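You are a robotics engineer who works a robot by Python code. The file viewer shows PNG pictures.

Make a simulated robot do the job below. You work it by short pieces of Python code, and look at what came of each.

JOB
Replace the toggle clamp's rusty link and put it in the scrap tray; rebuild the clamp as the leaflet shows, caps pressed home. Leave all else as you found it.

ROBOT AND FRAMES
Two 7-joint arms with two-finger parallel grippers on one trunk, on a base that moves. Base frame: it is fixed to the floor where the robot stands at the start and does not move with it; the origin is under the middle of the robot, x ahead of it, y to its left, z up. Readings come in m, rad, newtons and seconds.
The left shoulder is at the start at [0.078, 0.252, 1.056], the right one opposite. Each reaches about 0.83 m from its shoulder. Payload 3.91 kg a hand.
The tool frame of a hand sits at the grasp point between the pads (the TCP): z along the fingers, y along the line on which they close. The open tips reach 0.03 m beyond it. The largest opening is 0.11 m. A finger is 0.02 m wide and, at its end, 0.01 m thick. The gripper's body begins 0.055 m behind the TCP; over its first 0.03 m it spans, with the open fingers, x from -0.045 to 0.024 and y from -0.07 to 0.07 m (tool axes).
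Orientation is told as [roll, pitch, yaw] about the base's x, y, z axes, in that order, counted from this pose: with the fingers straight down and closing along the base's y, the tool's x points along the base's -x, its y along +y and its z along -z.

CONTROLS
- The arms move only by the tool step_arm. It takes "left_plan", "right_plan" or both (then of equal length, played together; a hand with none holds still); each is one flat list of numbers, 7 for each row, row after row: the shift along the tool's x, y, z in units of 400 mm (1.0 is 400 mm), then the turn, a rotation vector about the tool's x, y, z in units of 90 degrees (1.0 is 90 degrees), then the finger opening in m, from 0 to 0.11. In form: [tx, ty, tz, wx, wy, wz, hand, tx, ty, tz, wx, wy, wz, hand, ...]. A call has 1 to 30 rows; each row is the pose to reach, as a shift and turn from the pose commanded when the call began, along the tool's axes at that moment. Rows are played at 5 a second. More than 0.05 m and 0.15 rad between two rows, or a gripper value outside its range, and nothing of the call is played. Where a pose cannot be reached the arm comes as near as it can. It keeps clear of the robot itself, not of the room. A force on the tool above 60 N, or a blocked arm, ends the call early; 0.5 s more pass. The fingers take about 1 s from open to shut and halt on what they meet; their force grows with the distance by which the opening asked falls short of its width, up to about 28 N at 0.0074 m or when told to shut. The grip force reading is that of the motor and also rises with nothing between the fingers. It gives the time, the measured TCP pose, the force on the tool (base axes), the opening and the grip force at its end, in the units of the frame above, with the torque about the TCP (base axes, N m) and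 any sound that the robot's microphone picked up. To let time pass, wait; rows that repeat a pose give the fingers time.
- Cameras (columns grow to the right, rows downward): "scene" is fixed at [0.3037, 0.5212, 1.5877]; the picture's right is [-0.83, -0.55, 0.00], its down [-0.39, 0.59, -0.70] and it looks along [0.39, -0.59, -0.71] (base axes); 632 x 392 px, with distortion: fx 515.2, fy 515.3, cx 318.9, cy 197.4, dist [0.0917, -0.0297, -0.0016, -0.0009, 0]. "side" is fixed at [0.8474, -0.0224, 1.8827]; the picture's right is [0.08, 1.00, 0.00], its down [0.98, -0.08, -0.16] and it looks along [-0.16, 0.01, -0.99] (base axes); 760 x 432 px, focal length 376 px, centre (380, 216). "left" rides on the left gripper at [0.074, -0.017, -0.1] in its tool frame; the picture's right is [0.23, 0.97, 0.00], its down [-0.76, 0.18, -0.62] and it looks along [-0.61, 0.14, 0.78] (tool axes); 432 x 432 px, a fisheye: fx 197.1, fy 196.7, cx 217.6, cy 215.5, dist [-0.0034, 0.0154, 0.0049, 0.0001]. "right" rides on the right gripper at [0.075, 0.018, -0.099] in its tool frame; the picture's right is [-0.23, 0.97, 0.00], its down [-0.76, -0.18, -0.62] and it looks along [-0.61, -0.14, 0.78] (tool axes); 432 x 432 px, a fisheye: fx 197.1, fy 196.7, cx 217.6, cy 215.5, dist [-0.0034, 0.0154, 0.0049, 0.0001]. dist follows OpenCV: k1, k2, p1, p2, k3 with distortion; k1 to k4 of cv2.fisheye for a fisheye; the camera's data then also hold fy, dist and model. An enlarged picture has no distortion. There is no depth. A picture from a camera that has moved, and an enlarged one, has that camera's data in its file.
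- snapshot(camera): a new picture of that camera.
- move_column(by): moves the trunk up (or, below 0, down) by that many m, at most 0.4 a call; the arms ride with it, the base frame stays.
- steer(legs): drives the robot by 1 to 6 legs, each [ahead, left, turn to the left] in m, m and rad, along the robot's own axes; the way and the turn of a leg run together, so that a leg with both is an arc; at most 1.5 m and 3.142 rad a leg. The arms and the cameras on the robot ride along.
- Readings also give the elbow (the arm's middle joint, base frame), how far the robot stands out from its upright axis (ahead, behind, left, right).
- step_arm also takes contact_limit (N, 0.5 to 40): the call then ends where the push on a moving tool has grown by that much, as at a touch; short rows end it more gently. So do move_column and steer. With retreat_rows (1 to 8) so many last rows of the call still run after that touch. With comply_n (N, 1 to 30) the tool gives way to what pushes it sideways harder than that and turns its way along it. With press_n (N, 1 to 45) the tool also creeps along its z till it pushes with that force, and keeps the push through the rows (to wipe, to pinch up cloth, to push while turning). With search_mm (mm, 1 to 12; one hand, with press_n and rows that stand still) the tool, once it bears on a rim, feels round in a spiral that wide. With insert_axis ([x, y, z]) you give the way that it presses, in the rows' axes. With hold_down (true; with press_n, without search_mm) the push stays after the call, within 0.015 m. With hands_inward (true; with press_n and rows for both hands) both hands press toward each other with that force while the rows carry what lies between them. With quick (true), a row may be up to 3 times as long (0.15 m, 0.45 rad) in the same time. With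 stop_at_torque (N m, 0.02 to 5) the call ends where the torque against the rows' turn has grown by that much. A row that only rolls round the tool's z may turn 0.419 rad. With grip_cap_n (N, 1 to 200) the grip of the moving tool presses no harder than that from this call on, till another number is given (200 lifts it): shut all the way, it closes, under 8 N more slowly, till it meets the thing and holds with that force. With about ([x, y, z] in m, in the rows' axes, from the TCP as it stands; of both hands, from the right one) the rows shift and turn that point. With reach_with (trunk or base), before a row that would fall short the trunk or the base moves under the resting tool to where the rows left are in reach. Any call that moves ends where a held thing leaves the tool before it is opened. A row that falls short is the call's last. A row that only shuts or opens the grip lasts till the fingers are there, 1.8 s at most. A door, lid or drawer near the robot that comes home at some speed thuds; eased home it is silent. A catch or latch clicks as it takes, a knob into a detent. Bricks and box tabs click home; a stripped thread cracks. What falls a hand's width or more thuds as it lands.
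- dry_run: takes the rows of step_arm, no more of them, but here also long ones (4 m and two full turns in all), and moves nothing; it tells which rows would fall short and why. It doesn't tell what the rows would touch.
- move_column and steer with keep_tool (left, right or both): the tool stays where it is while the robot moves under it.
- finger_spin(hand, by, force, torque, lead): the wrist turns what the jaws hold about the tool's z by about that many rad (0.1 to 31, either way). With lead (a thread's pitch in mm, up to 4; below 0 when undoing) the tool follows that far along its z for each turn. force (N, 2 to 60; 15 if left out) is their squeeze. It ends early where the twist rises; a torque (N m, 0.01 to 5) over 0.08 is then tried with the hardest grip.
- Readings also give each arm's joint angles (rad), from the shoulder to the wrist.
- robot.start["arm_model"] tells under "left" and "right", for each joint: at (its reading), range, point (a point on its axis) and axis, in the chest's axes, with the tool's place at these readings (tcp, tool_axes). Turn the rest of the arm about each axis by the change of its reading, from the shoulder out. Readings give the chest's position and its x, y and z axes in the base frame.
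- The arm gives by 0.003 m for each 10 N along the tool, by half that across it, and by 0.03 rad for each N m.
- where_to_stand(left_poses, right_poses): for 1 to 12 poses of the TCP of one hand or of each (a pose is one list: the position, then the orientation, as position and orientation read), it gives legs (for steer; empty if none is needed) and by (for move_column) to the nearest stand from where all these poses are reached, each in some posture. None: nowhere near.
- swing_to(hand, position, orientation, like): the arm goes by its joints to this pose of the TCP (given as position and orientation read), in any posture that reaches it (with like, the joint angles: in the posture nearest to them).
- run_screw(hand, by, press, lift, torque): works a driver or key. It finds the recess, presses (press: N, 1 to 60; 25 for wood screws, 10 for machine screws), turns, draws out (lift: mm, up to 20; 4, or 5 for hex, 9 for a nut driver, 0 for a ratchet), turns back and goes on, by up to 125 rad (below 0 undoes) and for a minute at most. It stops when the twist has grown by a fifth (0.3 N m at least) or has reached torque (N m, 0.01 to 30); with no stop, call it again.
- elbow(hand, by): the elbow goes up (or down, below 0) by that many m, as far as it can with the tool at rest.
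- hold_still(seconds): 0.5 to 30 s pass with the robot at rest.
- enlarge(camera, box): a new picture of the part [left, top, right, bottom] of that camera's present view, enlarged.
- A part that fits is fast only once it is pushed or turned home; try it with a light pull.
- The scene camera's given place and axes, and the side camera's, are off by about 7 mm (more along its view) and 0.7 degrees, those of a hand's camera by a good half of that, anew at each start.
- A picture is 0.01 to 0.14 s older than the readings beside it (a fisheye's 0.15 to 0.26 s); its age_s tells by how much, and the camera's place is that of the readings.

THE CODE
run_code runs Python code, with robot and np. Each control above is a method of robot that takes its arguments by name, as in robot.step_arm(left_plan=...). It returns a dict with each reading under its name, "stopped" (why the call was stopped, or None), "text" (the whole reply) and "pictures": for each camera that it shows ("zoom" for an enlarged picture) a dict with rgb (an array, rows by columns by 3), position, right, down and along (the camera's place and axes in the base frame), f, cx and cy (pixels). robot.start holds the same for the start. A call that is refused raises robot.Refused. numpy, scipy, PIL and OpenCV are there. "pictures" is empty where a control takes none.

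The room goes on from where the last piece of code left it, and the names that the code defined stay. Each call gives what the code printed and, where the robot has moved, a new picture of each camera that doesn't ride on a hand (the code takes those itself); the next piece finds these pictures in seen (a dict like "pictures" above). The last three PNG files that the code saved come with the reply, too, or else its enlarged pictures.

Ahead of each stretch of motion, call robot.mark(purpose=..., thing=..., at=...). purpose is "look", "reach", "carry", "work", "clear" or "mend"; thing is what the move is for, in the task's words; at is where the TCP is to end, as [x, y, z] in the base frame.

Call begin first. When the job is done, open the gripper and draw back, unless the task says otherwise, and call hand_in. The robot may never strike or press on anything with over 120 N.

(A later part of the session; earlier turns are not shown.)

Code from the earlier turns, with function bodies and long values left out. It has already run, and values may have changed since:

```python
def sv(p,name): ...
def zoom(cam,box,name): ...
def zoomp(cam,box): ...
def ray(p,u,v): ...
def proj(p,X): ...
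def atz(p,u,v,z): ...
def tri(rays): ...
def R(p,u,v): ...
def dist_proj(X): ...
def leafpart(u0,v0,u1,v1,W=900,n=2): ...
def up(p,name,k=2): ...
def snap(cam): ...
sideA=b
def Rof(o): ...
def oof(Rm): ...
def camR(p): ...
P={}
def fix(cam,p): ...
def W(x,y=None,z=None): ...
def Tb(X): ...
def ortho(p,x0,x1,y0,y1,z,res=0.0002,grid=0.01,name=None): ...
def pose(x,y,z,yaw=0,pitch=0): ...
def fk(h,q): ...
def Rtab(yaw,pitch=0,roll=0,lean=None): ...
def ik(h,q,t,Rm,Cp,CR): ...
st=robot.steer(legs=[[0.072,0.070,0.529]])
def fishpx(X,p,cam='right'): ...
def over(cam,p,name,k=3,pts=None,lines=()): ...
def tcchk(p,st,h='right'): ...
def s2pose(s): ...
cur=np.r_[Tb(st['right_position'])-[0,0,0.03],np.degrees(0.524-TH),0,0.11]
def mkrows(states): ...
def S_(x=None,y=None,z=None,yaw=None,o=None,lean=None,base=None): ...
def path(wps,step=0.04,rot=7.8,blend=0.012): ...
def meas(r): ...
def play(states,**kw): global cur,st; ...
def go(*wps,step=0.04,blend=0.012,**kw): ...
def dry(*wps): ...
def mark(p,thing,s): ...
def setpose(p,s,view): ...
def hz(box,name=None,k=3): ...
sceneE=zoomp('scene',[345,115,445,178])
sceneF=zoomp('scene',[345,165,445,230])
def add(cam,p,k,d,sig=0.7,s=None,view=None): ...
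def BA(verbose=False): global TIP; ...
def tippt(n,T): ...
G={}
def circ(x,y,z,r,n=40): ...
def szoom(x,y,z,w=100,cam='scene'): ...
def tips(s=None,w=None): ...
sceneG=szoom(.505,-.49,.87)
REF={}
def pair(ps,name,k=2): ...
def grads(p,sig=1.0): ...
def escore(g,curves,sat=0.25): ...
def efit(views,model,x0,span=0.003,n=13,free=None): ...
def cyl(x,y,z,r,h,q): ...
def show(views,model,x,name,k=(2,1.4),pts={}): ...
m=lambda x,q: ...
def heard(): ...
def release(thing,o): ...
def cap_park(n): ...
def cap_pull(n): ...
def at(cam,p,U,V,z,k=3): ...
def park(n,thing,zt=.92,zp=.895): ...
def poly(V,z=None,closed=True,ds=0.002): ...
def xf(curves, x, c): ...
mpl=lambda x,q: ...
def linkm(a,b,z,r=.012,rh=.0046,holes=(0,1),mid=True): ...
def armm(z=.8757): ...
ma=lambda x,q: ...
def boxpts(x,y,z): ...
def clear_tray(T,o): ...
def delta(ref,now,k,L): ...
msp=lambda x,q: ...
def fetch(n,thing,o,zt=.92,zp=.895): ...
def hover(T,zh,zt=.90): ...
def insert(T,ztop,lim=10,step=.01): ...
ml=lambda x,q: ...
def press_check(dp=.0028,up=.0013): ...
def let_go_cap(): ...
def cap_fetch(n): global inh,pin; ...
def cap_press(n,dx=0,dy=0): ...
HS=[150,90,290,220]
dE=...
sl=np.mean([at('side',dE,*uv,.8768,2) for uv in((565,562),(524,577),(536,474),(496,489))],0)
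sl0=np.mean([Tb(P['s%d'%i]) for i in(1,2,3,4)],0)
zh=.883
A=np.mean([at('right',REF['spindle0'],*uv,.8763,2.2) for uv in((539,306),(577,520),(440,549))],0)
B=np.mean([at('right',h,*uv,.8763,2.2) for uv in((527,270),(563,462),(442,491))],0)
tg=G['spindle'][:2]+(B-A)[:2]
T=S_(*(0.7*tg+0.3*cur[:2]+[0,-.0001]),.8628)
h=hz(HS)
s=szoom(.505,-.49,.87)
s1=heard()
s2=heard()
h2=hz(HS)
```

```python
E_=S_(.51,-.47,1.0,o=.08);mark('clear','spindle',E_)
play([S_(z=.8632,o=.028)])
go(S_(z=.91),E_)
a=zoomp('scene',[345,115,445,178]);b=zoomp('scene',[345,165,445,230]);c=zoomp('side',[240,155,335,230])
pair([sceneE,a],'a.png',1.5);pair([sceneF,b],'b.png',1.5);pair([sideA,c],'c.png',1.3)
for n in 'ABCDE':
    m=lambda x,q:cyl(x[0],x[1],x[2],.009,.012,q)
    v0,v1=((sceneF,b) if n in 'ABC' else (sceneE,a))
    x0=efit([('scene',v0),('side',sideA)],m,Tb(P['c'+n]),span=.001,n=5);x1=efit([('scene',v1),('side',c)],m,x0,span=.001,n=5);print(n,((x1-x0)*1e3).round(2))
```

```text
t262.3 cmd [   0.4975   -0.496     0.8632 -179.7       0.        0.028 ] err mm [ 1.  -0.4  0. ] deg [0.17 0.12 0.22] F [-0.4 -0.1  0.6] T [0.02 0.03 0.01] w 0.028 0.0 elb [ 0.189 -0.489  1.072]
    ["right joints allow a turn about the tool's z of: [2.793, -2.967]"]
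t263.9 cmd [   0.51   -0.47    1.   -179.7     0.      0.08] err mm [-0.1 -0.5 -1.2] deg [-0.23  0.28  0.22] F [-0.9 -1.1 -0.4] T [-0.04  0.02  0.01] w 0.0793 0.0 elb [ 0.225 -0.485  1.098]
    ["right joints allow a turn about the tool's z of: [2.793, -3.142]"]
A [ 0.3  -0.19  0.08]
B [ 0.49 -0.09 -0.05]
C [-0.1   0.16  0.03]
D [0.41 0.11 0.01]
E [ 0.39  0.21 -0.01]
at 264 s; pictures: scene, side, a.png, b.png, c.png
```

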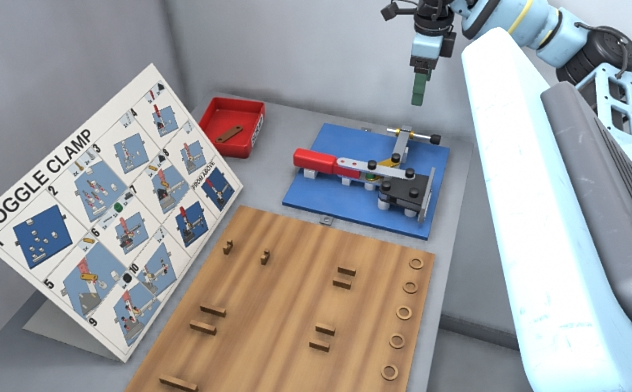

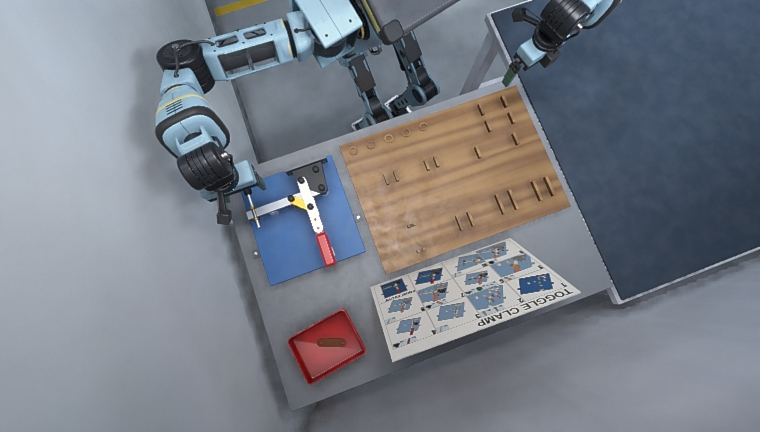

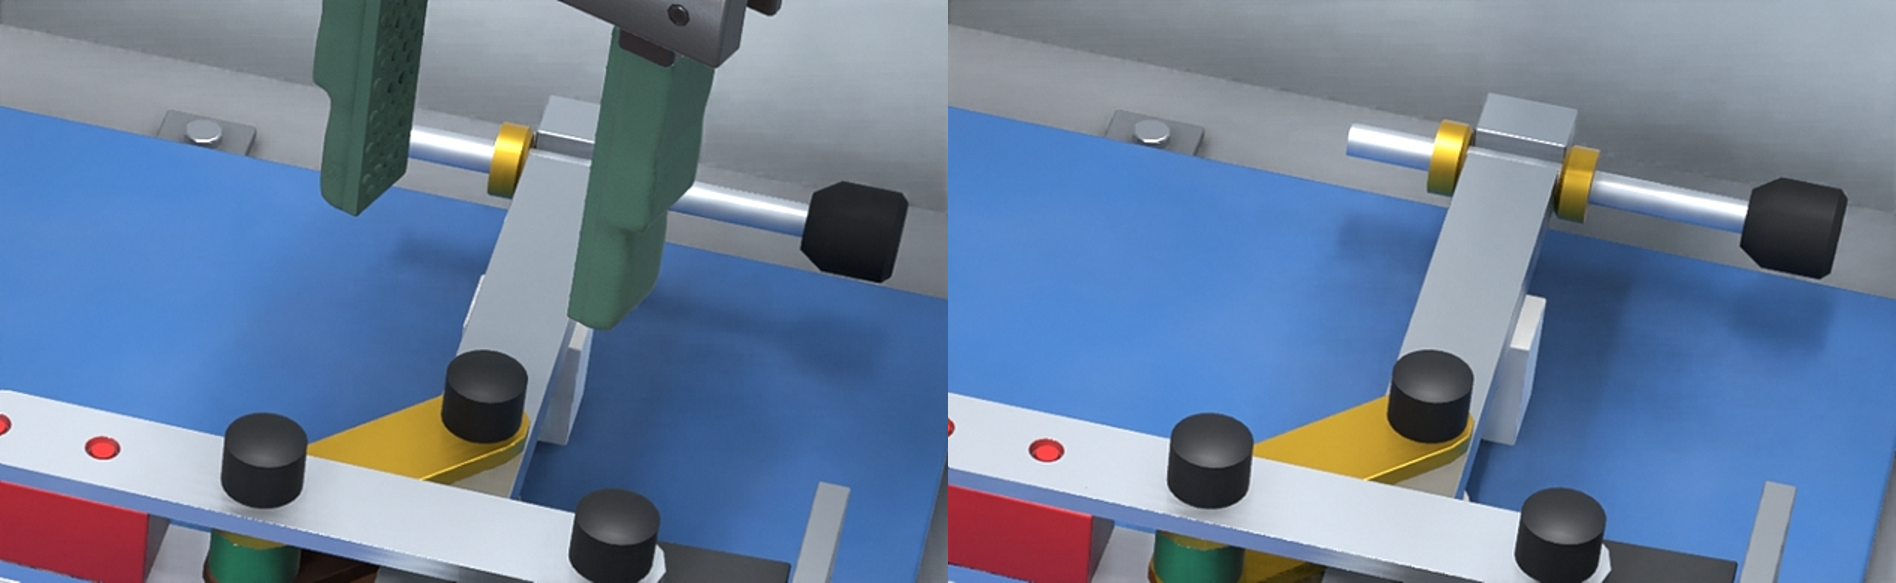

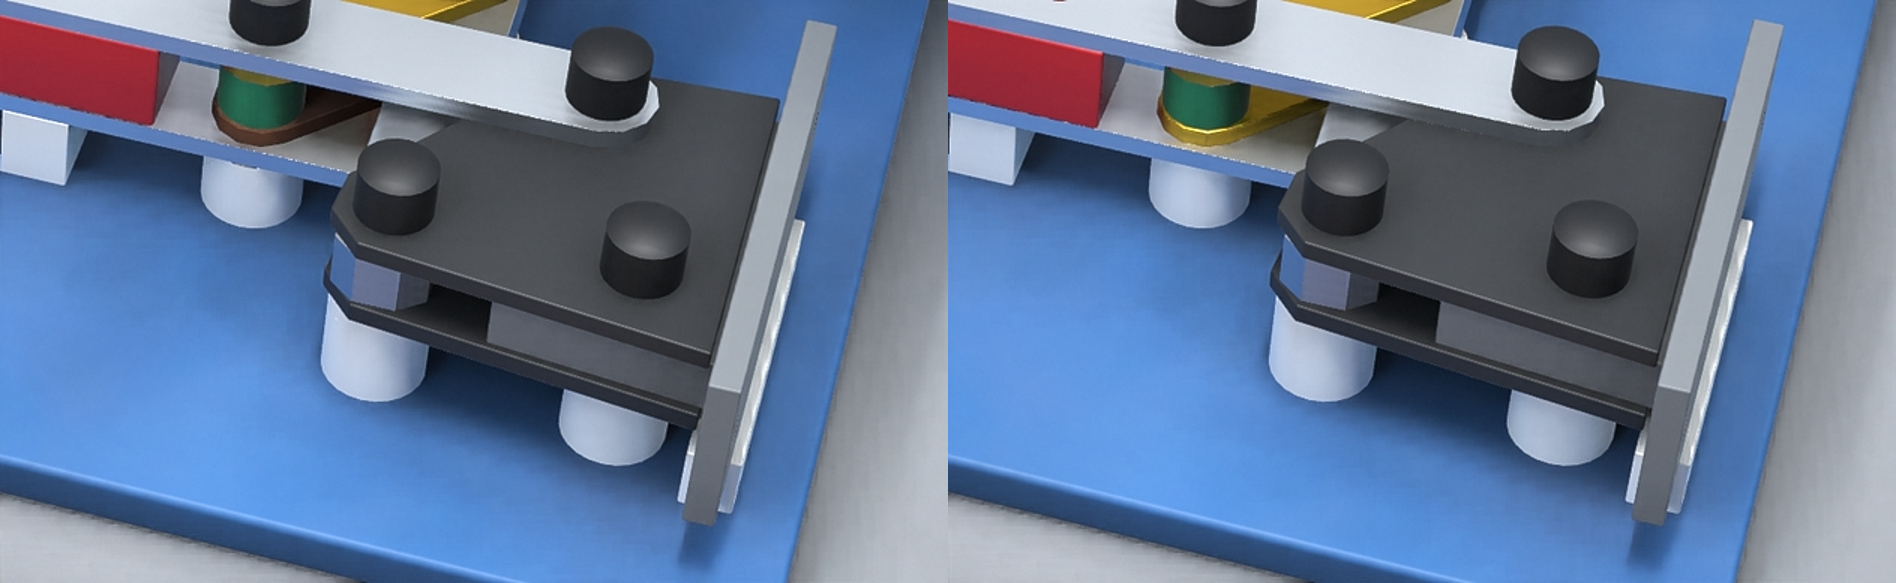

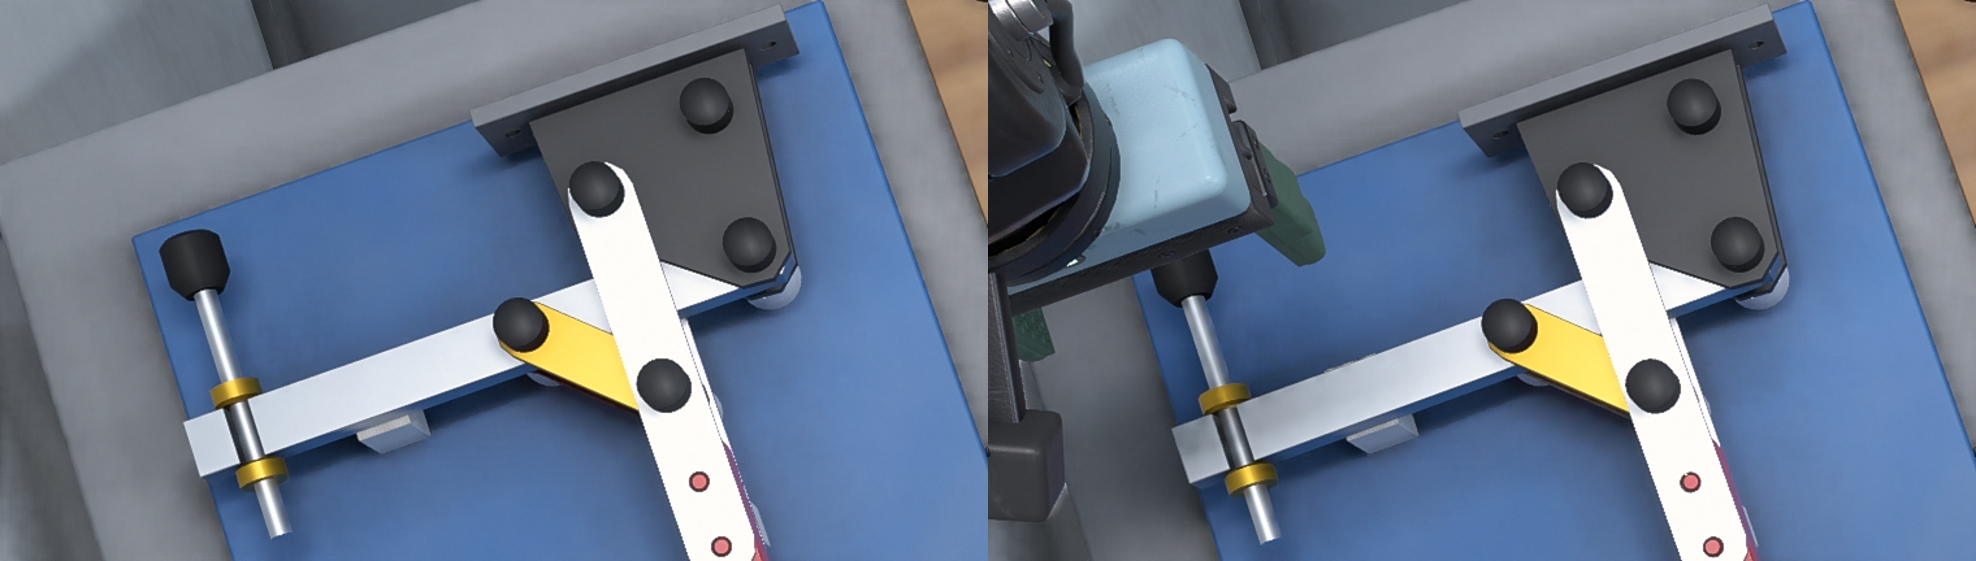

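Request:
hand_in()

```text
Handed in.
```

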